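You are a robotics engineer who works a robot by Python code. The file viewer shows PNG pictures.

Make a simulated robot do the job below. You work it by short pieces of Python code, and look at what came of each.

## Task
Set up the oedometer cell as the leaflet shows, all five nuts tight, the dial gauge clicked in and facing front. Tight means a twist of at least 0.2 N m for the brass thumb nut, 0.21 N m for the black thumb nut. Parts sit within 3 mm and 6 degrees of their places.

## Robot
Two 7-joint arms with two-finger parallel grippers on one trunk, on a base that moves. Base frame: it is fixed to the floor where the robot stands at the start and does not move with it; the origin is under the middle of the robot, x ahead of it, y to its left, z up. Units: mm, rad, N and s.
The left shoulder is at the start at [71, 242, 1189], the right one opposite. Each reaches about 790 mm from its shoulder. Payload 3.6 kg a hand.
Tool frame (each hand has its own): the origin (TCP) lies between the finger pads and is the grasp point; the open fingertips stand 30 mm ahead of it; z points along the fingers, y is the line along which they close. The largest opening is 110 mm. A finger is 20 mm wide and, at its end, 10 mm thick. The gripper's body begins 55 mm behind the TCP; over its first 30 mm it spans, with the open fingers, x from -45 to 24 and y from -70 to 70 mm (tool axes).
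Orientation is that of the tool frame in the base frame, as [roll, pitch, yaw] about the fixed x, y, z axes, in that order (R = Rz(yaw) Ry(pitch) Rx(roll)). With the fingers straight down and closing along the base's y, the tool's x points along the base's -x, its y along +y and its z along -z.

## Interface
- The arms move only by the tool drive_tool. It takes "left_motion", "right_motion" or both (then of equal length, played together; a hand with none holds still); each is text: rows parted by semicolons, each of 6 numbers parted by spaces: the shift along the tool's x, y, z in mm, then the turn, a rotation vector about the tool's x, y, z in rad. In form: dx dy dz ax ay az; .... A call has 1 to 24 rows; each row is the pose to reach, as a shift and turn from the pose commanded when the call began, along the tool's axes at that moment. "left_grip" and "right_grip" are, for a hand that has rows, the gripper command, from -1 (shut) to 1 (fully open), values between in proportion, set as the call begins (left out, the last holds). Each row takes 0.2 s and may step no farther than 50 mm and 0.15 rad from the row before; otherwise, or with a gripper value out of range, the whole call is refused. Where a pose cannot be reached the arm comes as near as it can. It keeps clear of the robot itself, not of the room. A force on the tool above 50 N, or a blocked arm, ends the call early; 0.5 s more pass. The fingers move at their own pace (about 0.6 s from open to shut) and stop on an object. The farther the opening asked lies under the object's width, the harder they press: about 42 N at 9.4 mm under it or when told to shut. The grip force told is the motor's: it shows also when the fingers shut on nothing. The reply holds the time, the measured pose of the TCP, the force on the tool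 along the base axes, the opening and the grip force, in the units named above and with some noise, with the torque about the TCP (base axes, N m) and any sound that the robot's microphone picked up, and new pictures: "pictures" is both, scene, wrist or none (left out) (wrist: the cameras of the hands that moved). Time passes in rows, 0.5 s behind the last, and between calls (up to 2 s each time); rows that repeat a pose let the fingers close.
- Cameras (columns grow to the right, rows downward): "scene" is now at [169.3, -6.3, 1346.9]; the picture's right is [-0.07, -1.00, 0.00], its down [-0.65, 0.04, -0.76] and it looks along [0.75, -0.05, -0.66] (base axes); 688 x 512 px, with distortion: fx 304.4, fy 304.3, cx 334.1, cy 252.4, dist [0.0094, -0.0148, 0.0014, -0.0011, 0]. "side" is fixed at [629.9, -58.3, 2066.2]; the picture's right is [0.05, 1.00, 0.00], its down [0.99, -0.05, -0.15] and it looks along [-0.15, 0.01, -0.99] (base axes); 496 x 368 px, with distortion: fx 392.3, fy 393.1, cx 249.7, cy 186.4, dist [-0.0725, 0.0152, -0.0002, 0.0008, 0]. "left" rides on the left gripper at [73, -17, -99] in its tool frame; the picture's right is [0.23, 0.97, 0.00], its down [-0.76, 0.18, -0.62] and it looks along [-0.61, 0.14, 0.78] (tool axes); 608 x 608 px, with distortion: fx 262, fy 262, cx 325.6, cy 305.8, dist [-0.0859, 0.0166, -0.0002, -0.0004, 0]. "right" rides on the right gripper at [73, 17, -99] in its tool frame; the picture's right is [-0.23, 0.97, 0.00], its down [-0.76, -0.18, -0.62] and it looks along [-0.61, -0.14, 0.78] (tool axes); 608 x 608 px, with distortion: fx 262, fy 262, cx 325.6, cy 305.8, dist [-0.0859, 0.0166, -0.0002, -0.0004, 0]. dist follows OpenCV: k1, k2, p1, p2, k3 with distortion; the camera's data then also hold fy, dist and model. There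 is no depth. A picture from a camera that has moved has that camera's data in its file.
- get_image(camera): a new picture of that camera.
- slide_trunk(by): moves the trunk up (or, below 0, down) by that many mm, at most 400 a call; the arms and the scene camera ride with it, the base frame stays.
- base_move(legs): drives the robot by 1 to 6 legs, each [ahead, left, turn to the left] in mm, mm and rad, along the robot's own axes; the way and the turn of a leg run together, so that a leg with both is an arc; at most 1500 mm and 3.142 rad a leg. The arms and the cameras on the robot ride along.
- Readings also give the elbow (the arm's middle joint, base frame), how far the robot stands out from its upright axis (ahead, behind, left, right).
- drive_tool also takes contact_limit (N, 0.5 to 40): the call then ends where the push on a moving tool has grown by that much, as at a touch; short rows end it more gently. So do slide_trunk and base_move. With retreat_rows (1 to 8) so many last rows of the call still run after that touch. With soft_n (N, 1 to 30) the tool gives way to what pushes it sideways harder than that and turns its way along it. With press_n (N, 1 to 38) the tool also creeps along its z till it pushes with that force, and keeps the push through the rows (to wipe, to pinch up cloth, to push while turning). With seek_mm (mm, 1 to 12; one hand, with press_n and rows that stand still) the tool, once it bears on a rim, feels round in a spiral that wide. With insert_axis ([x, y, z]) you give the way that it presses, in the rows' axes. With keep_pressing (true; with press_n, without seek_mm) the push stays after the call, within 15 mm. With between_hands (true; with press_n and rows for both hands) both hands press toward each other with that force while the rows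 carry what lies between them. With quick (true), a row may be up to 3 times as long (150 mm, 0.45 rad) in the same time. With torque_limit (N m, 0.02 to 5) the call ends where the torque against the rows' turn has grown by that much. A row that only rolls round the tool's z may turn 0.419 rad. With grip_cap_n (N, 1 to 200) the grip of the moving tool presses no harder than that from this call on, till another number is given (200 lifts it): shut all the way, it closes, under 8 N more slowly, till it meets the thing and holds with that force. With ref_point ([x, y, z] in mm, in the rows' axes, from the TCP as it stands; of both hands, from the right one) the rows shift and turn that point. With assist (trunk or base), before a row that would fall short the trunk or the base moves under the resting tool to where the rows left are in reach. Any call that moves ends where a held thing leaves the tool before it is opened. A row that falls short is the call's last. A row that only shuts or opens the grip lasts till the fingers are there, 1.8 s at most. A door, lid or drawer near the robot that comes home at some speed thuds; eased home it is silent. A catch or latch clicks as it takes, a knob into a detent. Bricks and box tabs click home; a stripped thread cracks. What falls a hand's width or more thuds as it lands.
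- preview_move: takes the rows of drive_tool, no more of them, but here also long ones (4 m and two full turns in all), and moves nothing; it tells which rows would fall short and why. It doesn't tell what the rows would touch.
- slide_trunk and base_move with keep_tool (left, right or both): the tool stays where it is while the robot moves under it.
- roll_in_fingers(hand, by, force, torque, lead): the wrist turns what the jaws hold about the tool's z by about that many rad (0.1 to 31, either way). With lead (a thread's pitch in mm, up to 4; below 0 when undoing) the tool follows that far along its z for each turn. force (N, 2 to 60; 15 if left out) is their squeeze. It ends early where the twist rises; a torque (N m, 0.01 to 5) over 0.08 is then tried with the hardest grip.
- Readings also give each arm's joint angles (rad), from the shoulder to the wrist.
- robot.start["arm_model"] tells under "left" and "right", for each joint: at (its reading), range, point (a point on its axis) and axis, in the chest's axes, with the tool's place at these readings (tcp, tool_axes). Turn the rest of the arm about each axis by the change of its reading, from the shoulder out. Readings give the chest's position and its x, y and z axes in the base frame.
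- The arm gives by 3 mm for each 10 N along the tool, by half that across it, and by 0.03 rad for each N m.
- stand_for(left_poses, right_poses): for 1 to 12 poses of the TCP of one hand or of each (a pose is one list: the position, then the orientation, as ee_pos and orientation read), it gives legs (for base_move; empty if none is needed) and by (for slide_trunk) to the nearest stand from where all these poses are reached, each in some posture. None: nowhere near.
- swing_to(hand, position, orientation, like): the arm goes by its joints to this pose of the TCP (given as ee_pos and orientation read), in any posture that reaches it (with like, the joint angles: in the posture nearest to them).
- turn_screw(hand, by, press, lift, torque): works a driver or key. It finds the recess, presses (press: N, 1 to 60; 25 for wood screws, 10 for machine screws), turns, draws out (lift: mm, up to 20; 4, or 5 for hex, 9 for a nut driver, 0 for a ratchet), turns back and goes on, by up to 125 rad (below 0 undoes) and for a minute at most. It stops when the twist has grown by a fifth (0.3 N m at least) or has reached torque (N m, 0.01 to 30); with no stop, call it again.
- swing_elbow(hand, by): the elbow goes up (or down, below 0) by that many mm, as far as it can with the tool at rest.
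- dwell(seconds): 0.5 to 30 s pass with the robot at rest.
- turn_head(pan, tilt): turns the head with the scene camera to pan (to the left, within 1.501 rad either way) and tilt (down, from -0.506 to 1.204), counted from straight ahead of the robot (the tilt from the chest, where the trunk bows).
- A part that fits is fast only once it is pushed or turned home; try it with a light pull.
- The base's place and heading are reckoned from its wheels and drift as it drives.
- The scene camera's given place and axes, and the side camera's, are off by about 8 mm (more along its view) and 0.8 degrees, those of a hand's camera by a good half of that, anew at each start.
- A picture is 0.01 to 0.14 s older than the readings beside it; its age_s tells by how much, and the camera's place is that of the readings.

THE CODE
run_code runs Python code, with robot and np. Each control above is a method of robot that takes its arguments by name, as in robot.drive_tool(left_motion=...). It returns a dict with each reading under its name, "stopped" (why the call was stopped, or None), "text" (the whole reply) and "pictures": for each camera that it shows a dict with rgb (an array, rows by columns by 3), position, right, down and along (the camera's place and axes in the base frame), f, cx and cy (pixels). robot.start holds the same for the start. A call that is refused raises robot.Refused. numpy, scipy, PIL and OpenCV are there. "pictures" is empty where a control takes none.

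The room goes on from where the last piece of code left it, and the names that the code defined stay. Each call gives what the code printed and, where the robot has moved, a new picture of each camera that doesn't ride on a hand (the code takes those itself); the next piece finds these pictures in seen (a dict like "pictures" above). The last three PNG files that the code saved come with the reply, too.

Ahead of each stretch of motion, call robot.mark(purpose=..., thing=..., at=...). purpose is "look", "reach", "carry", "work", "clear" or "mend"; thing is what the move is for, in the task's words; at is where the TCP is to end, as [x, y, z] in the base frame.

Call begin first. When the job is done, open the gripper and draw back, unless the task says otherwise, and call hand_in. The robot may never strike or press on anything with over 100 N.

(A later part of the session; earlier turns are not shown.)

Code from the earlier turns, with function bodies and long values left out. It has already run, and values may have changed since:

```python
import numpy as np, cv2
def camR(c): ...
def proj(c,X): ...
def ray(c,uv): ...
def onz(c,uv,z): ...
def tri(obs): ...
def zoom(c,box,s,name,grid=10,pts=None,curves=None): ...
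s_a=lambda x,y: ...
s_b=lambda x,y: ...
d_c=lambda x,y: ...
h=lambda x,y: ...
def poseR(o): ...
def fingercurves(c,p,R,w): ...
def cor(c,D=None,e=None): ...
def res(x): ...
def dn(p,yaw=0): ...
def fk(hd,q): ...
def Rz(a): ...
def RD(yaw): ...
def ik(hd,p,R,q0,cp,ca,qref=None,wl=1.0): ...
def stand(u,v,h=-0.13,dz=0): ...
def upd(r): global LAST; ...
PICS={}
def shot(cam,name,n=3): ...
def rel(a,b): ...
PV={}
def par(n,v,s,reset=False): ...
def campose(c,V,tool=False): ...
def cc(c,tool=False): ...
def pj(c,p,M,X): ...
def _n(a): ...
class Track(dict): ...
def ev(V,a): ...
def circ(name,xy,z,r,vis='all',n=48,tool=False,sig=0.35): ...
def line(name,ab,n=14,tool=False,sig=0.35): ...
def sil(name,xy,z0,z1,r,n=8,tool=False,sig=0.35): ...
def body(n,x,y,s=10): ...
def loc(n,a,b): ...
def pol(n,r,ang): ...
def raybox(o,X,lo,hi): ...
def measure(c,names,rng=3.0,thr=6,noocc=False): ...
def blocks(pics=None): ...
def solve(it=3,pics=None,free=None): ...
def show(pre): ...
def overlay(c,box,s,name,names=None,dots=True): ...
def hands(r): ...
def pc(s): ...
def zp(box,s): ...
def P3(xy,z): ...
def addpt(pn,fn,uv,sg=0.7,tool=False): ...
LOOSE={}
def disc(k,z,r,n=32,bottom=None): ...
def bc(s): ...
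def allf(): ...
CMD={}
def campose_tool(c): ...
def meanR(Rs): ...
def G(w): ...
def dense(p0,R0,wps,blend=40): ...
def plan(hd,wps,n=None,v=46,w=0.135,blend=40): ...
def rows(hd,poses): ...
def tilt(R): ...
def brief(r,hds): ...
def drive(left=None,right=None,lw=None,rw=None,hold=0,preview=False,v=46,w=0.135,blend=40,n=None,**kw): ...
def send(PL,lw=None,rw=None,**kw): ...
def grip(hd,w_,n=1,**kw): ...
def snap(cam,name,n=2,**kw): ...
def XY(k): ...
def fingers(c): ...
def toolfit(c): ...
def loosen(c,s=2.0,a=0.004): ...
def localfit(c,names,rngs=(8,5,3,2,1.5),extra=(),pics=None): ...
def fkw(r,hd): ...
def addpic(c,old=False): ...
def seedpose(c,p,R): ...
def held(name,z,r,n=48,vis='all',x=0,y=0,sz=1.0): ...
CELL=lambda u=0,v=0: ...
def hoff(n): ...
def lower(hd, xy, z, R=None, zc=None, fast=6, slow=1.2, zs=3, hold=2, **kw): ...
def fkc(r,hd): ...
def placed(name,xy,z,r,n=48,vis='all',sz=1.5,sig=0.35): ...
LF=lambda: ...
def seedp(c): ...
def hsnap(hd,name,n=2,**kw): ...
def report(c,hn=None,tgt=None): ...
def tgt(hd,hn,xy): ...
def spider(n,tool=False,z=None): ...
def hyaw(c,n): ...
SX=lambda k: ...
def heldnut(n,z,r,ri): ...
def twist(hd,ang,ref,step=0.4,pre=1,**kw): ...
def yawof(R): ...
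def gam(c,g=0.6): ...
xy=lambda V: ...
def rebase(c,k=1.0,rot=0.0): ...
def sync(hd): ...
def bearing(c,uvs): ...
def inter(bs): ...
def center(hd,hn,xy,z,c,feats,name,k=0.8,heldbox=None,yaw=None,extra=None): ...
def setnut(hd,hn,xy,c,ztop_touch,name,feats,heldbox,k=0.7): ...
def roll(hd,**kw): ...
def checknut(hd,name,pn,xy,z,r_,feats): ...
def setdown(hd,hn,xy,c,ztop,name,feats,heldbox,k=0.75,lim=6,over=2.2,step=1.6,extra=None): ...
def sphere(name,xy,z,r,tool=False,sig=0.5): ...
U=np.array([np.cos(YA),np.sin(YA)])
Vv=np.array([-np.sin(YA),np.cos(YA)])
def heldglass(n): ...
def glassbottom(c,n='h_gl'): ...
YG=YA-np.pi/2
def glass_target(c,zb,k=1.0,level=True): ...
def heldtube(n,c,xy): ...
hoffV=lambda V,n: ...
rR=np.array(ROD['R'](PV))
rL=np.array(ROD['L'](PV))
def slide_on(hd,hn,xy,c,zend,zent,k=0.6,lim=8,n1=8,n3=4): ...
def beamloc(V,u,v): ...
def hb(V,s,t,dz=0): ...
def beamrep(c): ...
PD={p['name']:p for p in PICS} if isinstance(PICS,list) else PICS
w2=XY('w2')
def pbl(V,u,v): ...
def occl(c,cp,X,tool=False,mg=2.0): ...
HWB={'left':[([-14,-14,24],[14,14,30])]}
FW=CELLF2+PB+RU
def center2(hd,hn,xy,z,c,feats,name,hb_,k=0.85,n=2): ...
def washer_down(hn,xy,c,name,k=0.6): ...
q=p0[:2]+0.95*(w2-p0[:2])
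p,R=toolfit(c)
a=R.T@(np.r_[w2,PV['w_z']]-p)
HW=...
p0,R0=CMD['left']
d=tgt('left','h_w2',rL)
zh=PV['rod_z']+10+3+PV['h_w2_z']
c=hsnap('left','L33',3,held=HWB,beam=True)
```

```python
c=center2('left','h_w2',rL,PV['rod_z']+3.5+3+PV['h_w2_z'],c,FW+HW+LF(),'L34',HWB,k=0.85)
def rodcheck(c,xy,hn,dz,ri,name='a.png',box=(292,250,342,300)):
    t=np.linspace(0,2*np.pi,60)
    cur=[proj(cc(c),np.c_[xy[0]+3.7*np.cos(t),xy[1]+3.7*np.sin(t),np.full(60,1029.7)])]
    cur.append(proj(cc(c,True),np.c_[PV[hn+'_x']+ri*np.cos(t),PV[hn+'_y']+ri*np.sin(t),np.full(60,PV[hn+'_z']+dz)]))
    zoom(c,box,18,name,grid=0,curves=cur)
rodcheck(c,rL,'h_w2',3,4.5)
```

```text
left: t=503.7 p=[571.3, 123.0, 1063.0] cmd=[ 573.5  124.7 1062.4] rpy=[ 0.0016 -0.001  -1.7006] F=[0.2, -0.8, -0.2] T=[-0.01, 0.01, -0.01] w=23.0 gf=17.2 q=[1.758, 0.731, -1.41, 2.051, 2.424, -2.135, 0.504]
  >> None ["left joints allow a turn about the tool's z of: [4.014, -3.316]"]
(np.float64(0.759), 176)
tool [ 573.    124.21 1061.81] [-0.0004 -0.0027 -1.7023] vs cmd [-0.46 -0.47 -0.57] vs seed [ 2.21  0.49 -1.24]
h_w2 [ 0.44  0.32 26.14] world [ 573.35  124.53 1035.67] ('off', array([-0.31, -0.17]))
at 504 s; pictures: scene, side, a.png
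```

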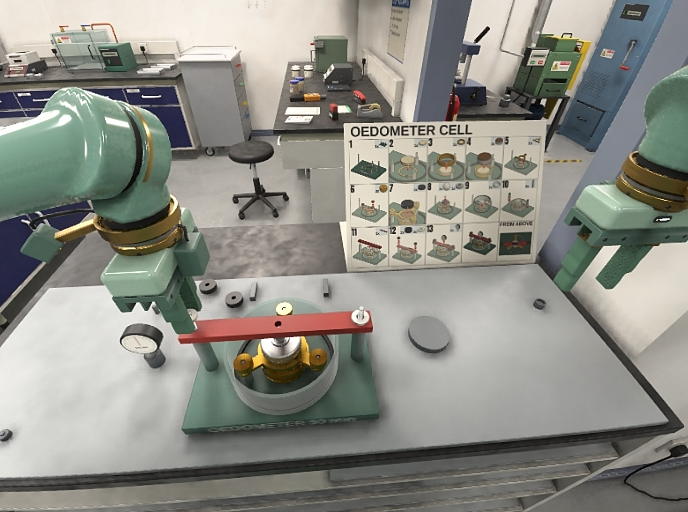

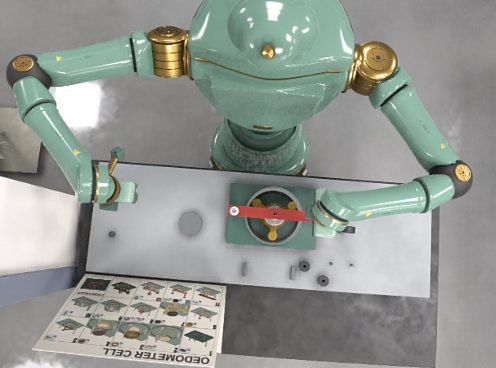

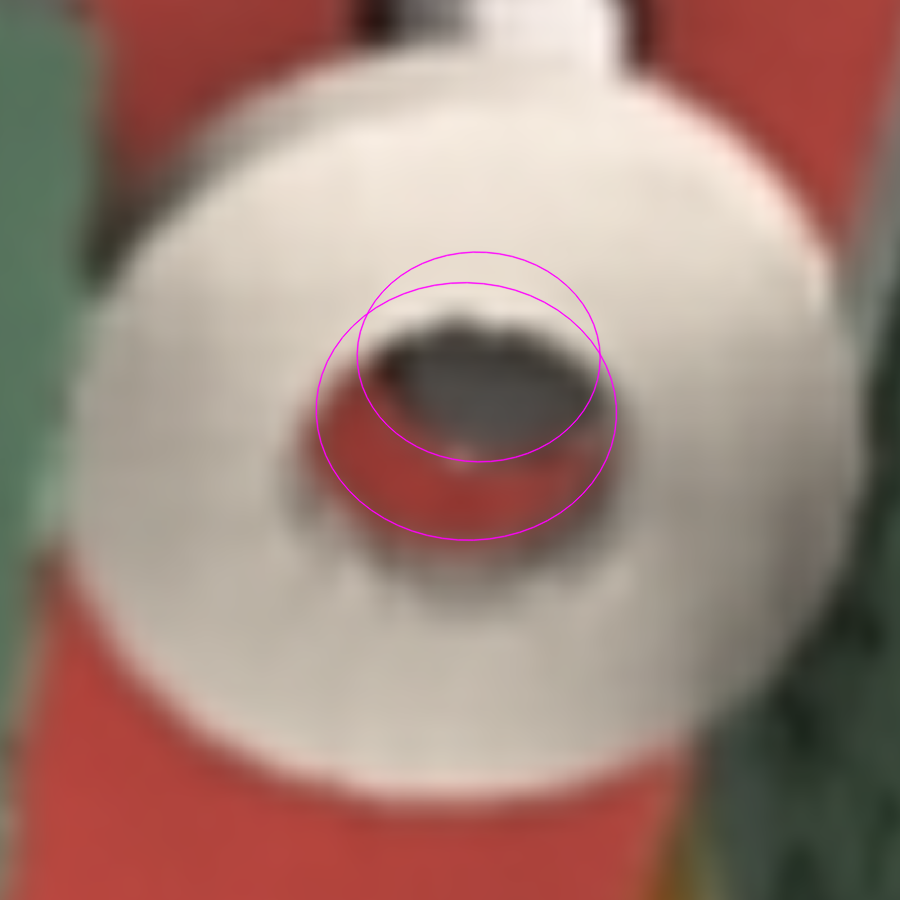

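```python
c=washer_down('h_w2',rL+0.5*U[:2],c,'L35',k=0.8)
overlay(c,(270,210,370,320),9,'a.png');
```

```text
left: t=505.6 p=[572.4, 121.8, 1057.3] cmd=[ 572.4  121.8 1057.3] rpy=[ 0.0016 -0.001  -1.7006] F=[1.0, 0.2, -1.9] T=[-0.03, -0.04, -0.02] w=23.0 gf=16.4 q=[1.705, 0.726, -1.384, 2.049, 2.398, -2.15, 0.513]
  >> stopped in row 7 (left hand): the force on the tool changed by as much as was asked; the commanded pose now lies on the row's line, as far along as the tool got ["left joints allow a turn about the tool's z of: [4.014, -3.316]", "stopped in row 7 (left hand): the force on the tool changed by as much as was asked; the commanded pose now lies on the row's line, as far along as the tool got"]
(np.float64(0.769), 166)
tool [ 573.55  123.46 1056.41] [-0.0003 -0.004  -1.7023] vs cmd [ 1.15  1.66 -0.89] vs seed [ 2.29  1.07 -0.84]
h_w2 [ 0.37  0.31 26.14] world [ 573.88  123.68 1030.27] ('off', array([-0.28, -0.95]))
at 506 s; pictures: scene, side, a.png
```

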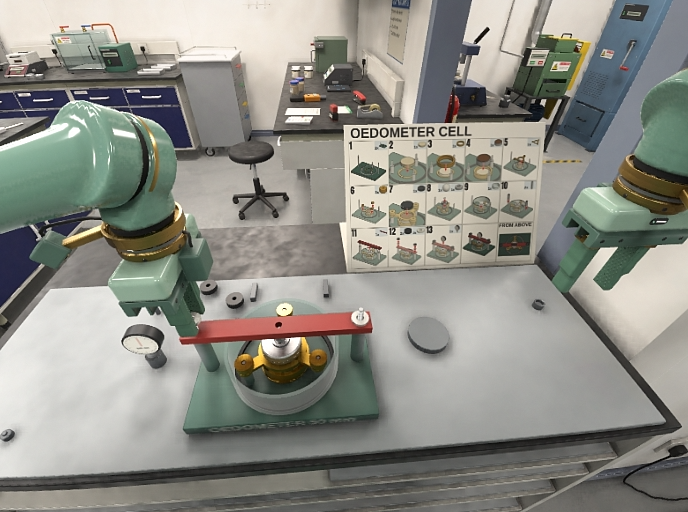

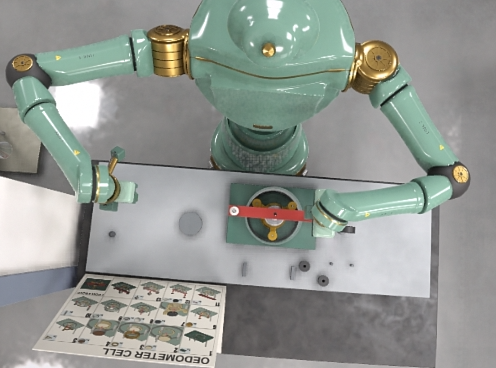

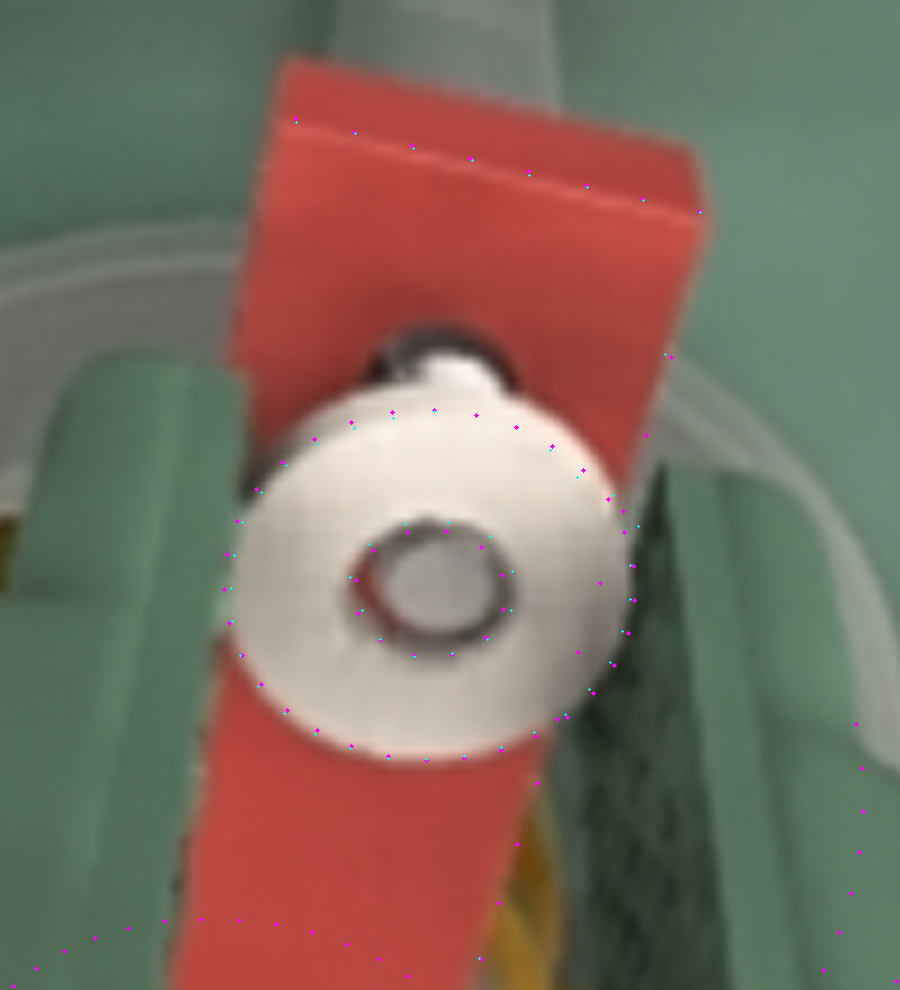

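```python
rebase(c,1.0); p0,R0=CMD['left']
r=lower('left',p0[:2]+0.5*U[:2]+0.5*Vv[:2],1041.6,fast=2.2,slow=1.5,hold=0,contact_limit=7)
c=hsnap('left','L36',3,held=HWB,beam=True); print(localfit(c,FW+HW+LF(),rngs=(5,3,2,1.5),extra=['h_w2_x','h_w2_y'])); report(c,'h_w2',rL)
p,R=toolfit(c)
if p[2]<1044:
    rebase(c,1.0); p0,R0=CMD['left']
    robot.mark(purpose='clear',thing='second washer',at=[float(p0[0]),float(p0[1]),1080.])
    r=grip('left',44)
    c=hsnap('left','L37',3,beam=True); print(localfit(c,FW+LF(),rngs=(4,2,1.5))); report(c)
    placed('p_w2',rL,1011.5,'w_r',n=32,sz=2.5); par('p_w2_x',rL[0],0.4,True); par('p_w2_y',rL[1],0.4,True)
    for rng in (5,3,2,1.5):
        measure(c,['p_w2'],rng); solve(2,pics=['L37'],free=lambda k:k.startswith('p_w2_'))
    show('p_w2')
overlay(c,(270,210,370,320),9,'a.png');
```

```text
left: t=507.6 p=[573.3, 122.2, 1043.1] cmd=[ 574.1  123.9 1041.6] rpy=[ 0.0006 -0.001  -1.7006] F=[-0.7, 0.4, -0.4] T=[0.02, 0.01, 0.01] w=23.0 gf=17.0 q=[1.667, 0.728, -1.386, 2.054, 2.351, -2.135, 0.499]
  >> None ["left joints allow a turn about the tool's z of: [4.014, -3.316]"]
(np.float64(0.729), 168)
tool [ 573.67  123.08 1042.25] [-0.0005 -0.0034 -1.7028] vs cmd [-0.43 -0.82  0.65] vs seed [ 1.55  0.77 -1.68]
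h_w2 [ 0.18  0.15 26.14] world [ 573.82  123.15 1016.11] ('off', array([ 0.15, -1.55]))
left: t=508.3 p=[573.4, 122.1, 1043.2] cmd=[ 573.7  123.1 1042.3] rpy=[ 0.0006 -0.001  -1.7016] F=[0.0, 0.3, -0.5] T=[0.02, -0.02, -0.02] w=44.4 gf=0.1 q=[1.667, 0.726, -1.386, 2.053, 2.351, -2.135, 0.499]
  >> None ['left_mean force: [-0.17, 0.1, 0.1]', 'right_mean force: [0.06, 0.32, 0.02]', "left joints allow a turn about the tool's z of: [4.014, -3.316]"]
(np.float64(0.738), 191)
tool [ 573.61  123.06 1042.75] [-0.0016 -0.0036 -1.7031] vs cmd [-0.06 -0.02  0.49] vs seed [ 1.44  1.05 -1.26]
p_w2_x=573.85(0.076)  p_w2_y=125.02(0.27)  p_w2_z=1011.82(0.54)
at 508 s; pictures: scene, side, a.png
```

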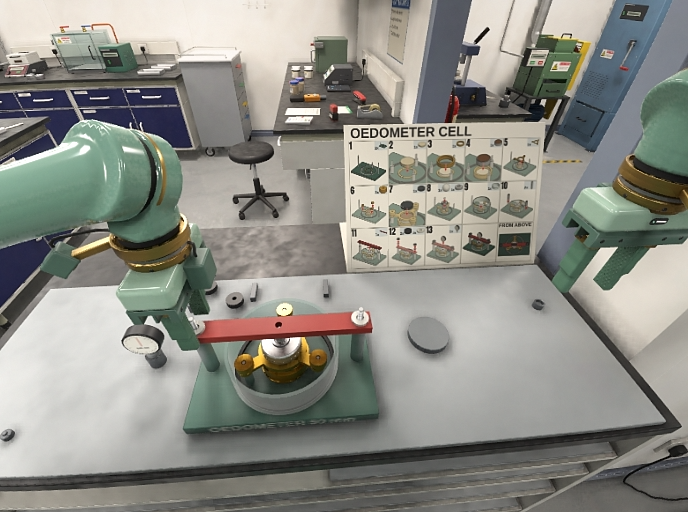

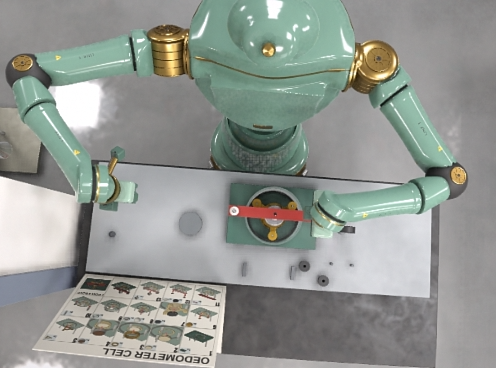

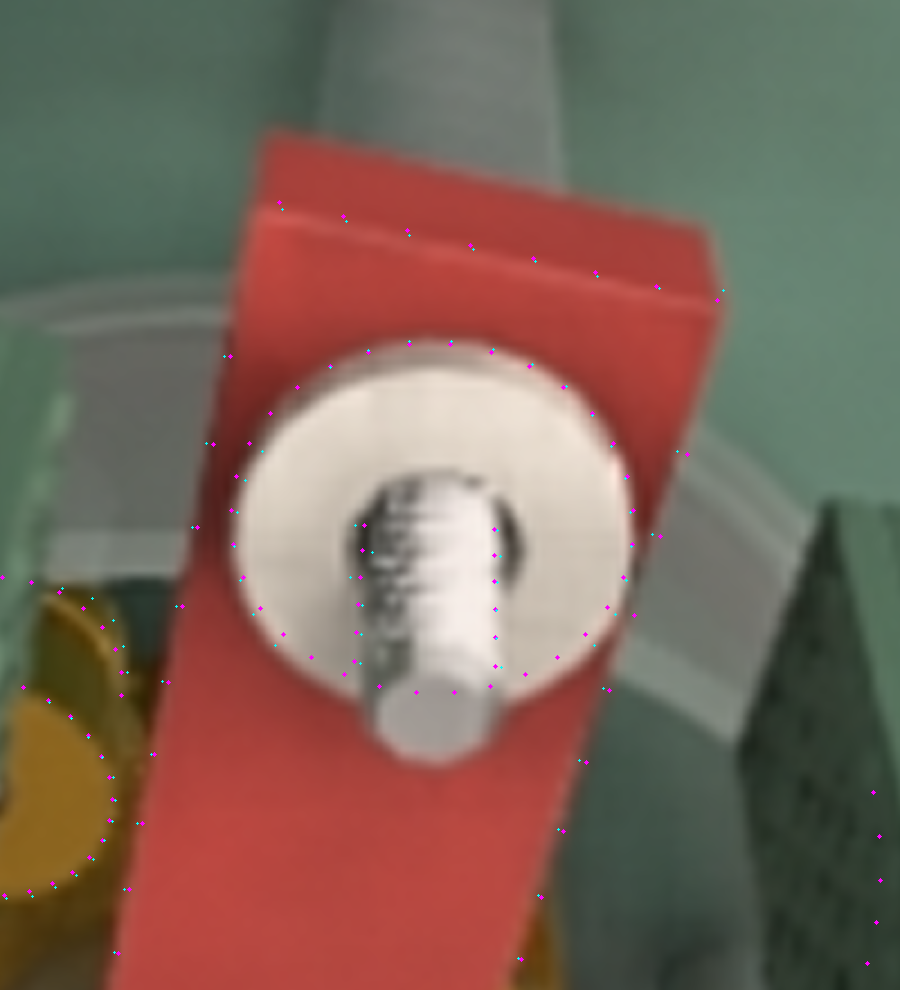

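```python
par('rt_r',3.2,0.4)
for k,nm,xy in (('L','L37',rL),('R','L29',rR)):
    cp_=PD[nm] if nm in PD else [p_ for p_ in PICS if p_['name']==nm][0]
    placed('rt'+k,xy,1029.7,'rt_r',n=20,sz=0.01)
    for rng in (3,2,1.5):
        measure(cp_,['rt'+k],rng); solve(2,pics=[nm],free=lambda q:q.startswith(('rt'+k+'_','rt_r')))
    print(k,hoff('rt'+k)[:2]-xy,PV['rt_r'])
    overlay(cp_,(295,270,340,310),14,k+'.png',names=['rt'+k])
rebase(c,1.0); p0,R0=CMD['left']; k1=XY('k1'); k2=XY('k2')
robot.mark(purpose='reach',thing='black thumb nut',at=[float(k1[0]),float(k1[1]),934.5])
r=drive(left=[([*p0[:2],1088],YG),([*k1,1060],YG),([*k1,960],YG)],blend=22,v=42)
c=hsnap('left','L38',3,beam=True)
print(localfit(c,FW+LF())); report(c); p,R=toolfit(c); print(R.T@(np.r_[k1,PV['k_z']]-p))
overlay(c,(220,80,500,340),4,'a.png');
```

```text
L [ 0.59075037 -1.07605651] 3.060517655098526
R [ 0.17988731 -0.93762993] 3.0775932150809937
left: t=510.3 p=[708.0, 97.0, 957.2] cmd=[708.8  99.  960. ] rpy=[-0.0016 -0.003  -1.6996] F=[0.2, 0.2, -0.5] T=[-0.02, -0.03, 0.02] w=44.4 gf=0.1 q=[1.431, 0.463, -1.276, 1.396, 2.002, -2.079, 0.021]
  >> None ["left joints allow a turn about the tool's z of: [3.316, -3.142]"]
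(np.float64(0.538), 54)
tool [708.4   97.98 957.23] [-0.0018 -0.0011 -1.7013] vs cmd [-0.43 -1.   -2.77] vs seed [ 1.09  0.55 -0.87]
[ 1.09387835  0.38094454 44.79013065]
at 510 s; pictures: scene, side, L.png, R.png, a.png
```

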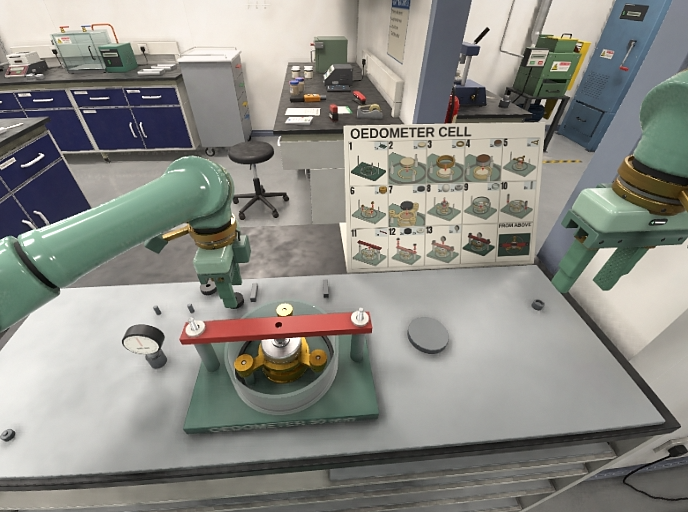

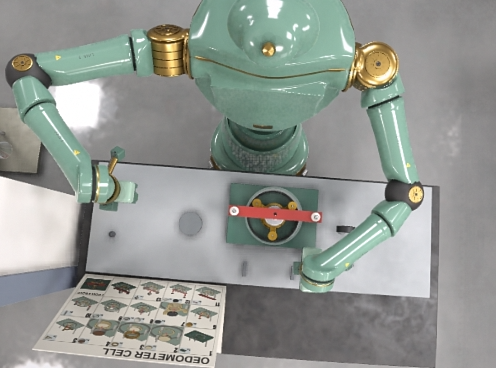

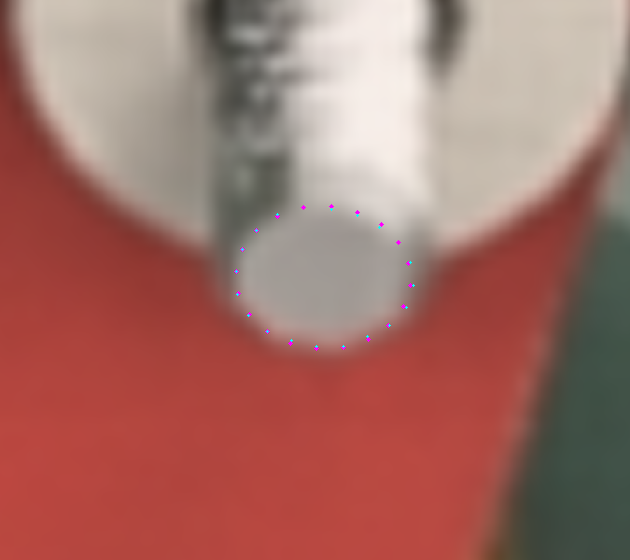

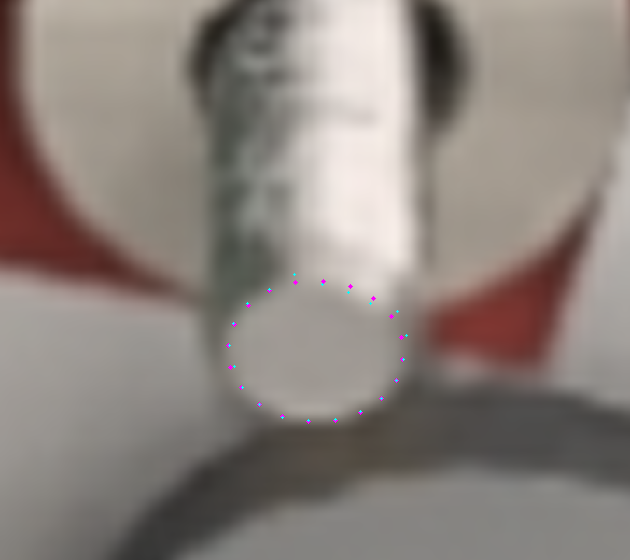

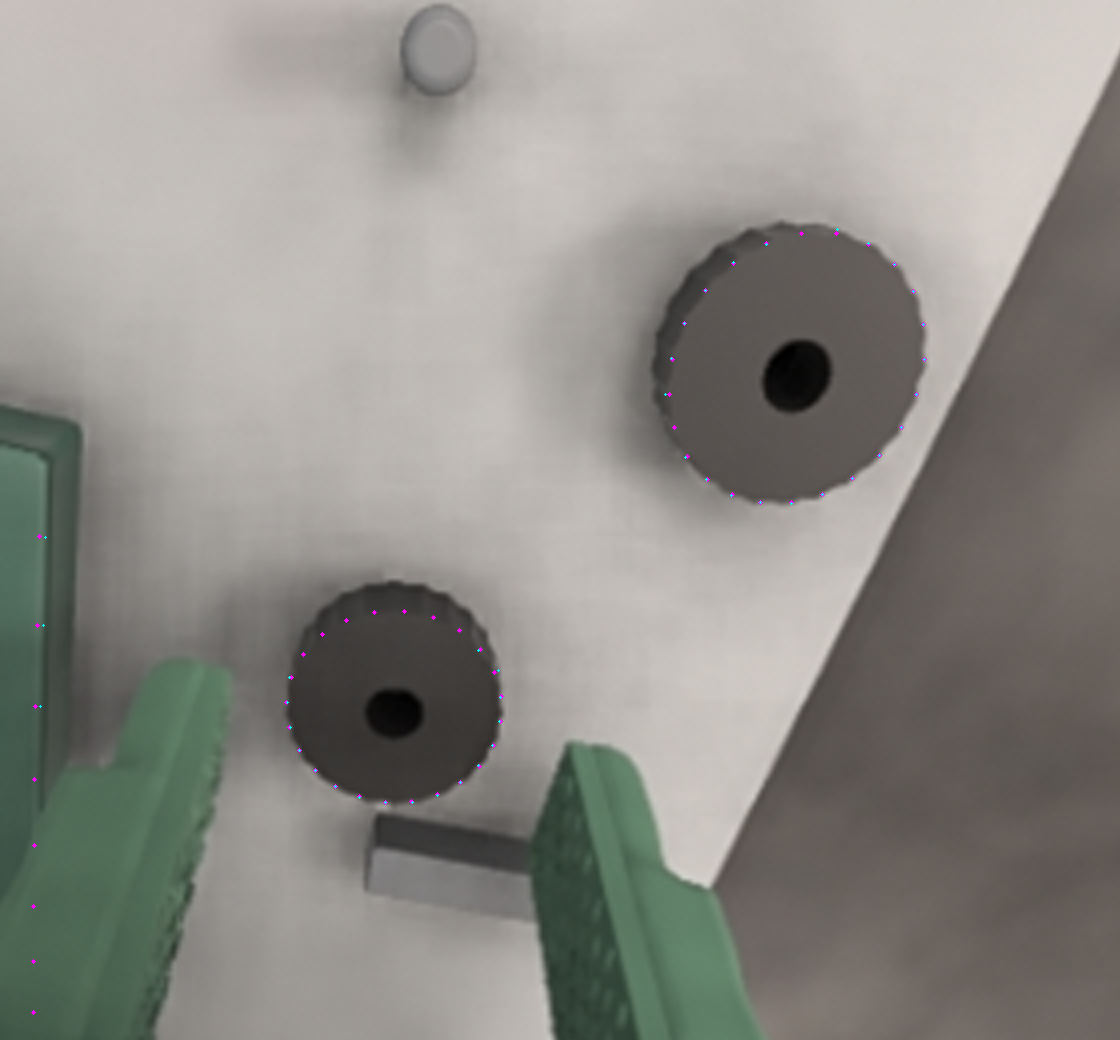

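```python
par('k_ri',4.15,0.4)
for k in ('k1','k2'):
    circ(k+'_i',lambda V,k=k:(V[k+'_x'],V[k+'_y']),'k_z','k_ri',n=16); LOOSE[k]=[k+'_t',k+'_i']
print(localfit(c,FW+LF(),rngs=(2,1.5),extra=['k_ri'])); show('k_ri')
rebase(c,1.0); p0,R0=CMD['left']
q=p0[:2]+0.8*(k1-p0[:2])
r=drive(left=[([*q,949],YG),([*q,934.6],YG)],blend=3,v=10)
c=hsnap('left','L39',3,beam=True)
print(localfit(c,FW+LF(),rngs=(8,4,2,1.5))); report(c); p,R=toolfit(c); a=R.T@(np.r_[k1,PV['k_z']]-p); print(a)
if abs(a[1])<2 and abs(a[0])<2.5 and 19<a[2]<24.5:
    rebase(c,1.0); r=grip('left',26,n=2)
    c=hsnap('left','L40',3,beam=True)
    HK=heldnut('h_k1',a[2],'k_r','k_ri'); par('h_k1_z',a[2],0.3,True); LOOSE.pop('k1')
    print(localfit(c,FW+LF()+HK,rngs=(4,2,1.5),extra=['h_k1'])); report(c,'h_k1',k1)
overlay(c,(260,200,380,320),8,'a.png');
```

```text
(np.float64(0.498), 86)
k_ri=4.17(0.036)
left: t=511.5 p=[706.8, 98.0, 938.2] cmd=[708.7  98.8 934.6] rpy=[ 0.0006 -0.003  -1.6986] F=[0.1, -0.7, 0.9] T=[0.0, 0.03, 0.0] w=44.4 gf=0.1 q=[1.388, 0.461, -1.272, 1.386, 1.944, -2.04, -0.014]
  >> None ["left joints allow a turn about the tool's z of: [3.142, -3.142]"]
(np.float64(0.435), 78)
tool [708.62  99.78 937.06] [-0.0008 -0.002  -1.7001] vs cmd [-0.13  1.    2.46] vs seed [ 1.91  0.92 -0.96]
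[-0.72369154  0.33313307 24.62673704]
at 511 s; pictures: scene, side, a.png
```

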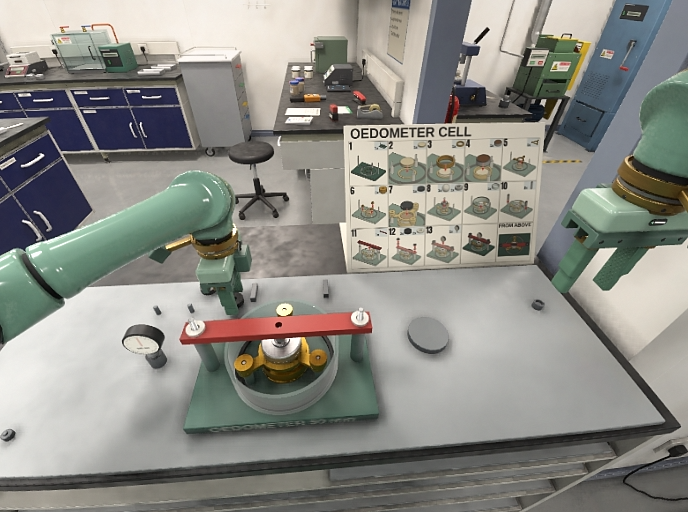

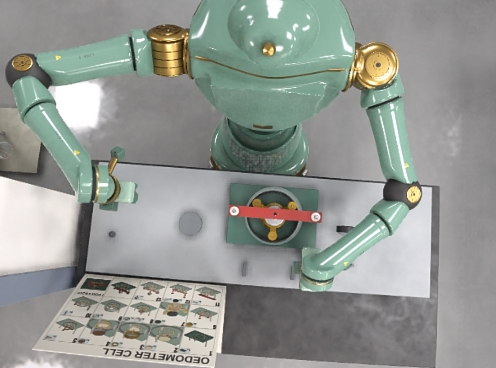

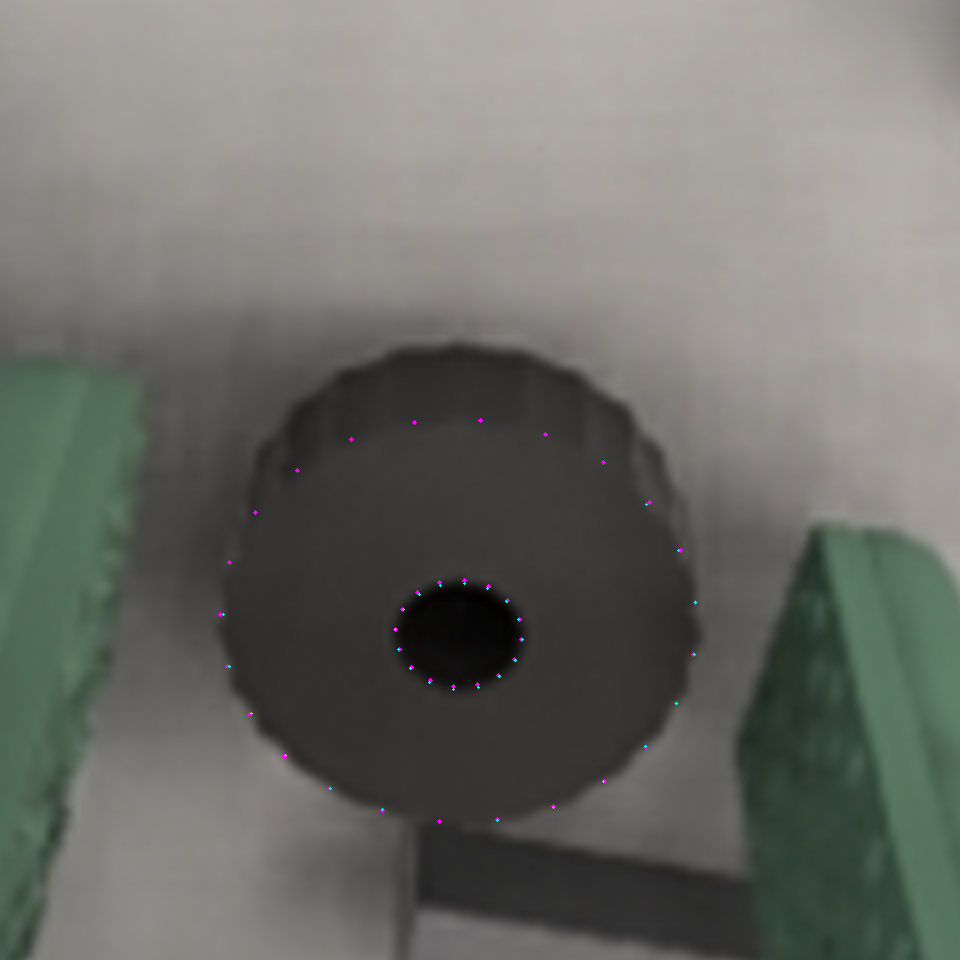

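```python
rebase(c,1.0); p0,R0=CMD['left']
r=send({'left':[(np.r_[p0[:2]+[0,-0.4],933.8],R0)]})
r=grip('left',26,n=2)
c=hsnap('left','L40',3,beam=True)
print(localfit(c,FW+LF(),rngs=(6,4,2,1.5))); report(c); p,R=toolfit(c); a=R.T@(np.r_[k1,PV['k_z']]-p); print(a)
HK=heldnut('h_k1',a[2],'k_r','k_ri'); par('h_k1_z',a[2],0.3,True); LOOSE.pop('k1')
print(localfit(c,FW+LF()+HK,rngs=(4,2,1.5),extra=['h_k1'])); report(c,'h_k1',k1)
overlay(c,(260,200,380,320),8,'a.png');
```

```text
left: t=512.0 p=[708.3, 98.2, 934.7] cmd=[708.6  99.4 933.8] rpy=[ 0.0006 -0.003  -1.6986] F=[-0.7, -0.2, -0.3] T=[-0.01, 0.0, 0.01] w=44.4 gf=0.2 q=[1.381, 0.459, -1.272, 1.384, 1.936, -2.033, -0.017]
  >> None ["left joints allow a turn about the tool's z of: [3.142, -3.142]"]
left: t=512.8 p=[708.0, 98.4, 935.3] cmd=[708.6  99.4 933.8] rpy=[-0.0016 -0.003  -1.6986] F=[-0.4, -0.7, -1.2] T=[-0.01, -0.01, -0.01] w=30.9 gf=20.2 q=[1.382, 0.459, -1.271, 1.381, 1.937, -2.033, -0.019]
  >> None ['left_mean force: [-0.05, 0.14, 0.06]', 'right_mean force: [-0.1, -0.25, 0.02]', "left joints allow a turn about the tool's z of: [3.142, -3.142]"]
(np.float64(0.432), 72)
tool [708.69  99.83 934.11] [-0.002  -0.0038 -1.6994] vs cmd [0.07 0.45 0.31] vs seed [ 1.4   1.05 -0.89]
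[-0.74935947  0.28909062 21.6768054 ]
(np.float64(0.46), 102)
tool [708.69  99.83 934.11] [-0.002  -0.0038 -1.6994] vs cmd [0.07 0.45 0.31] vs seed [ 1.4   1.05 -0.89]
h_k1 [-0.67  0.19 21.63] world [708.74  99.07 912.48] ('off', array([-0.09,  0.09]))
at 513 s; pictures: scene, side, a.png
```

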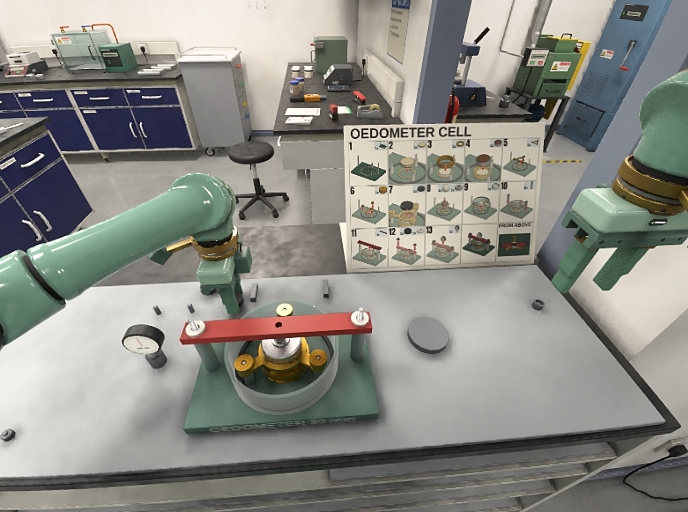

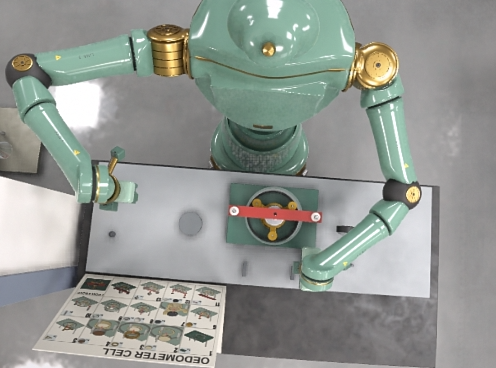

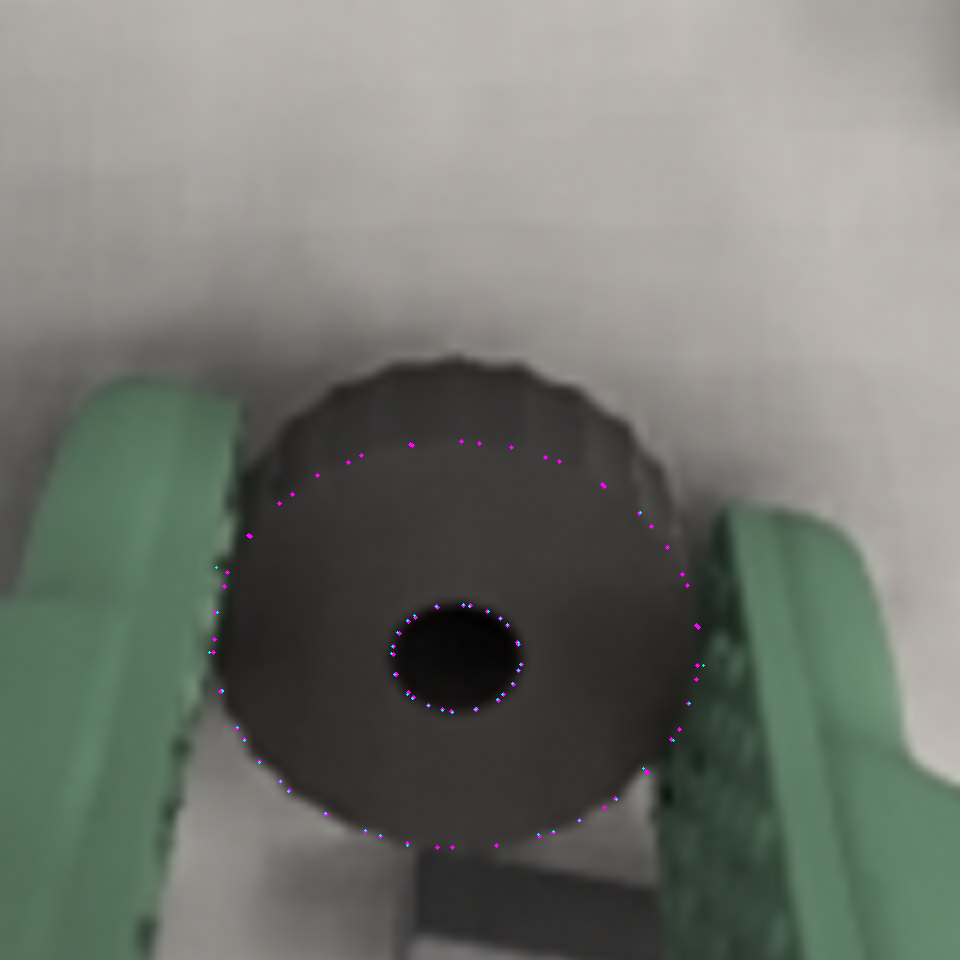

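```python
rRl=rR+np.array([0.1,-0.7]); rLl=rL+np.array([0.5,-0.9])
rebase(c,1.0); p0,R0=CMD['left']; d=tgt('left','h_k1',rRl); zh=1030.5+9+16+PV['h_k1_z']
robot.mark(purpose='carry',thing='black thumb nut',at=[float(d[0]),float(d[1]),1053.])
r=drive(left=[([*p0[:2],1095],YG),([*d,1098],YG),([*d,zh],YG)],blend=55,v=42)
HKB={'left':[([-17,-17,20],[17,17,38])]}
c=hsnap('left','L41',3,held=HKB,beam=True)
print(localfit(c,FW+HK+LF(),extra=['h_k1_x','h_k1_y'])); report(c,'h_k1',rRl)
overlay(c,(130,0,500,380),3.0,'a.png');
```

```text
left: t=515.7 p=[543.9, -96.0, 1077.8] cmd=[ 545.3  -94.  1077.1] rpy=[ 0.0016 -0.003  -1.6986] F=[-0.7, 0.1, -1.4] T=[0.01, 0.02, 0.02] w=30.9 gf=20.5 q=[1.803, 0.035, -1.452, 1.557, 2.374, -2.087, 0.681]
  >> None ["left joints allow a turn about the tool's z of: [4.189, -2.967]"]
(np.float64(0.634), 292)
tool [ 543.85  -94.55 1078.16] [-0.0019 -0.0015 -1.7035] vs cmd [-1.41 -0.55  1.03] vs seed [ 1.09  0.63 -0.07]
h_k1 [-0.68  0.2  21.63] world [ 543.91  -95.28 1056.53] ('off', array([-1.45, -0.59]))
at 516 s; pictures: scene, side, a.png
```

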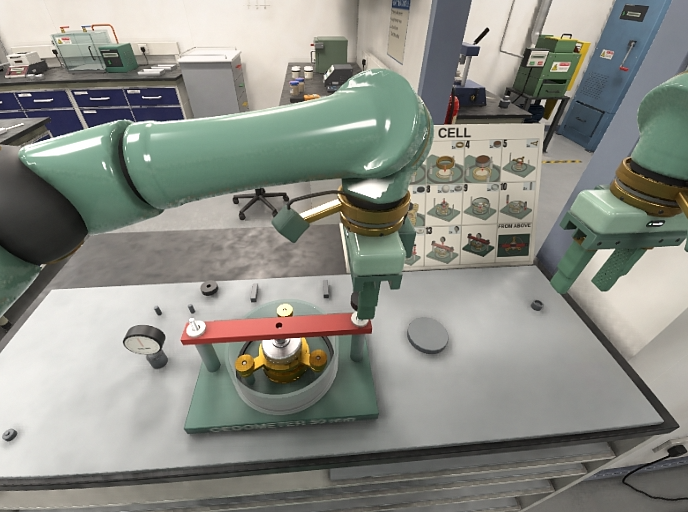

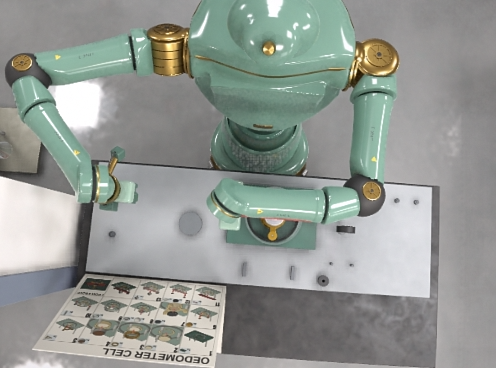

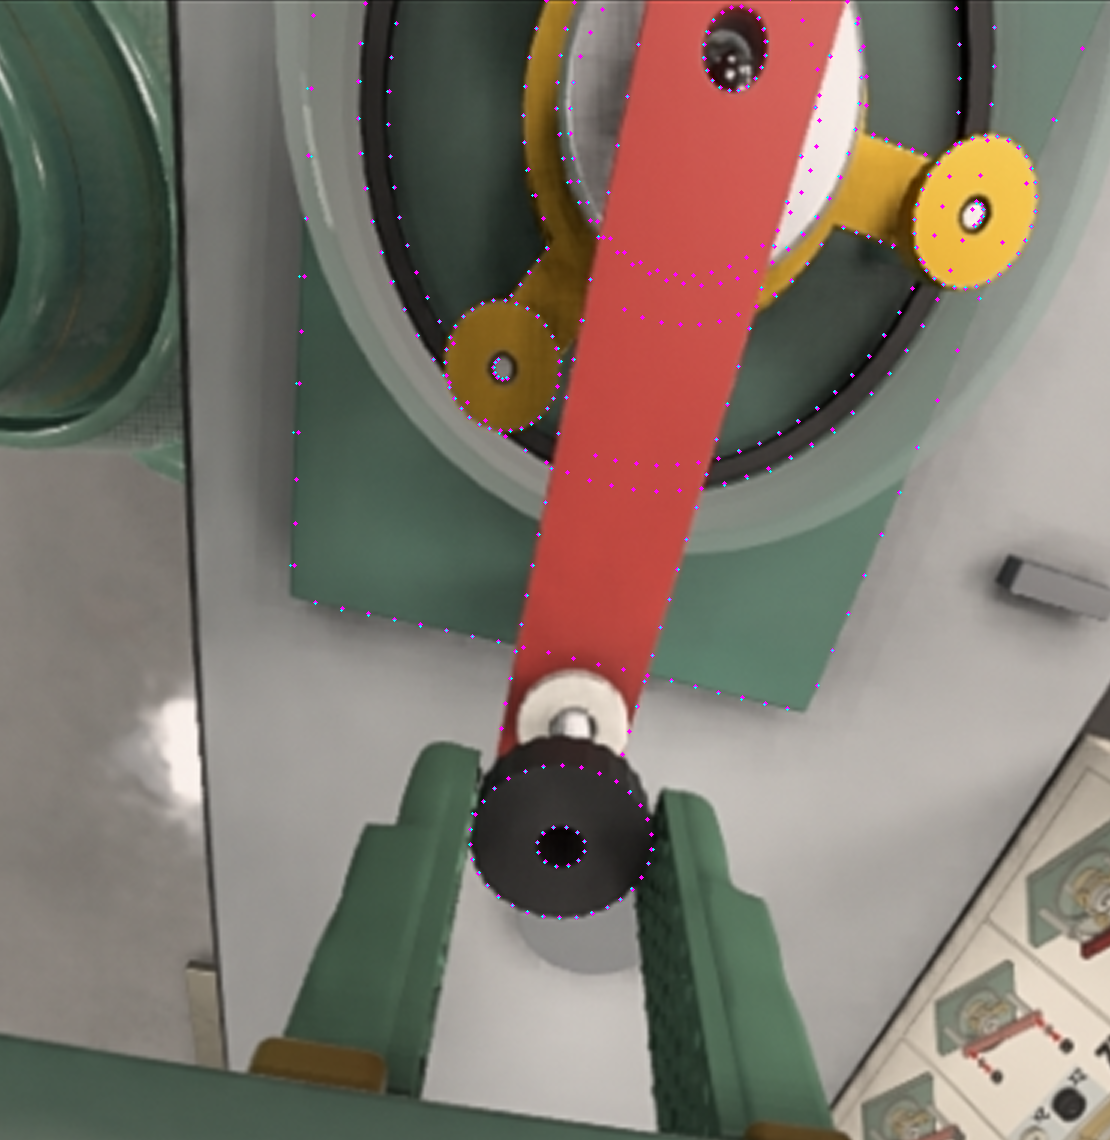

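```python
c=center2('left','h_k1',rRl,1030.5+3.5+16+PV['h_k1_z'],c,FW+HK+LF(),'L42',HKB,k=0.7)
overlay(c,(260,200,380,320),8,'a.png');
```

```text
left: t=516.5 p=[544.2, -95.3, 1071.1] cmd=[ 544.8  -94.2 1071.6] rpy=[ 0.0016 -0.002  -1.6986] F=[-0.1, -0.4, -0.9] T=[0.02, 0.0, -0.01] w=30.9 gf=20.9 q=[1.791, 0.04, -1.456, 1.562, 2.358, -2.082, 0.675]
  >> None ["left joints allow a turn about the tool's z of: [4.189, -2.967]"]
(np.float64(0.637), 288)
tool [ 544.81  -93.44 1072.68] [-0.0012 -0.0007 -1.7043] vs cmd [-0.01  0.72  1.05] vs seed [0.94 1.05 0.42]
h_k1 [-0.67  0.23 21.63] world [ 544.92  -94.14 1051.05] ('off', array([-0.44,  0.55]))
at 516 s; pictures: scene, side, a.png
```

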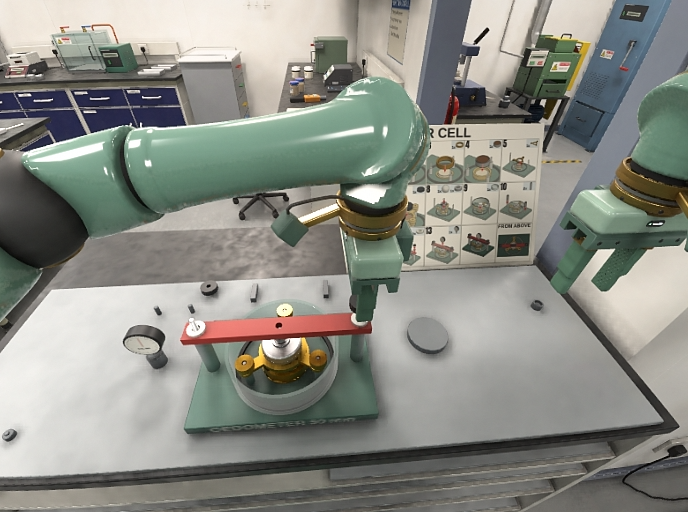

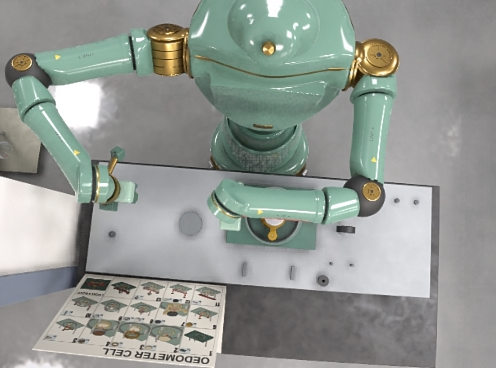

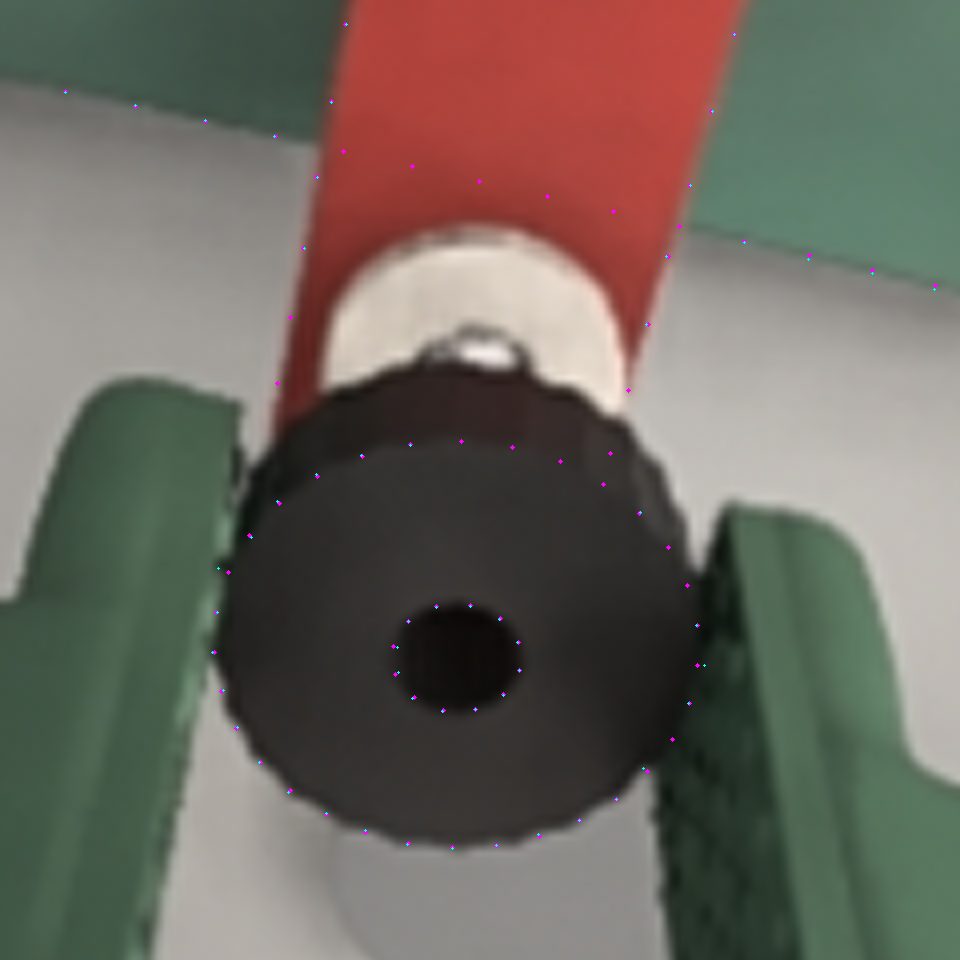

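```python
def nut_down(hn,xy,c,name,k=0.6,ztop=1028.5,lim=5):
    rebase(c,1.0); p0,R0=CMD['left']; d=tgt('left',hn,xy)-p0[:2]; q=p0[:2]+k*d; zend=ztop+hoff(hn)[2]
    zs=list(np.linspace(p0[2],zend,int(np.ceil((p0[2]-zend)/1.5))+1)[1:])
    r=send({'left':[(np.r_[q,z],R0) for z in zs]},contact_limit=lim)
    c2=hsnap('left',name,3,held=HKB,beam=True); print(localfit(c2,FW+HK+LF(),rngs=(5,3,2,1.5),extra=[hn+'_x',hn+'_y'])); report(c2,hn,np.array(xy)); return c2
c=nut_down('h_k1',rRl,c,'L43')
overlay(c,(260,200,380,320),8,'a.png')
cS=snap('scene','Sf',3); zoom(cS,(320,280,400,360),10,'b.png',grid=0);
```

```text
left: t=519.8 p=[545.1, -95.0, 1055.7] cmd=[ 545.1  -93.8 1055.7] rpy=[-0.0006 -0.002  -1.6986] F=[-0.8, 1.8, 2.2] T=[0.05, 0.04, 0.03] w=30.9 gf=20.1 q=[1.752, 0.04, -1.468, 1.567, 2.309, -2.059, 0.663]
  >> stopped in row 14 (left hand): the force on the tool changed by as much as was asked; the commanded pose now lies on the row's line, as far along as the tool got ["left joints allow a turn about the tool's z of: [4.189, -3.142]", "stopped in row 14 (left hand): the force on the tool changed by as much as was asked; the commanded pose now lies on the row's line, as far along as the tool got"]
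(np.float64(0.626), 266)
tool [ 545.29  -93.6  1055.23] [-0.0032 -0.0006 -1.7039] vs cmd [ 0.23  0.17 -0.46] vs seed [ 1.27  0.98 -0.29]
h_k1 [-0.48  0.18 21.63] world [ 545.34  -94.11 1033.6 ] ('off', array([-0.02,  0.59]))
at 520 s; pictures: scene, side, a.png, b.png
```

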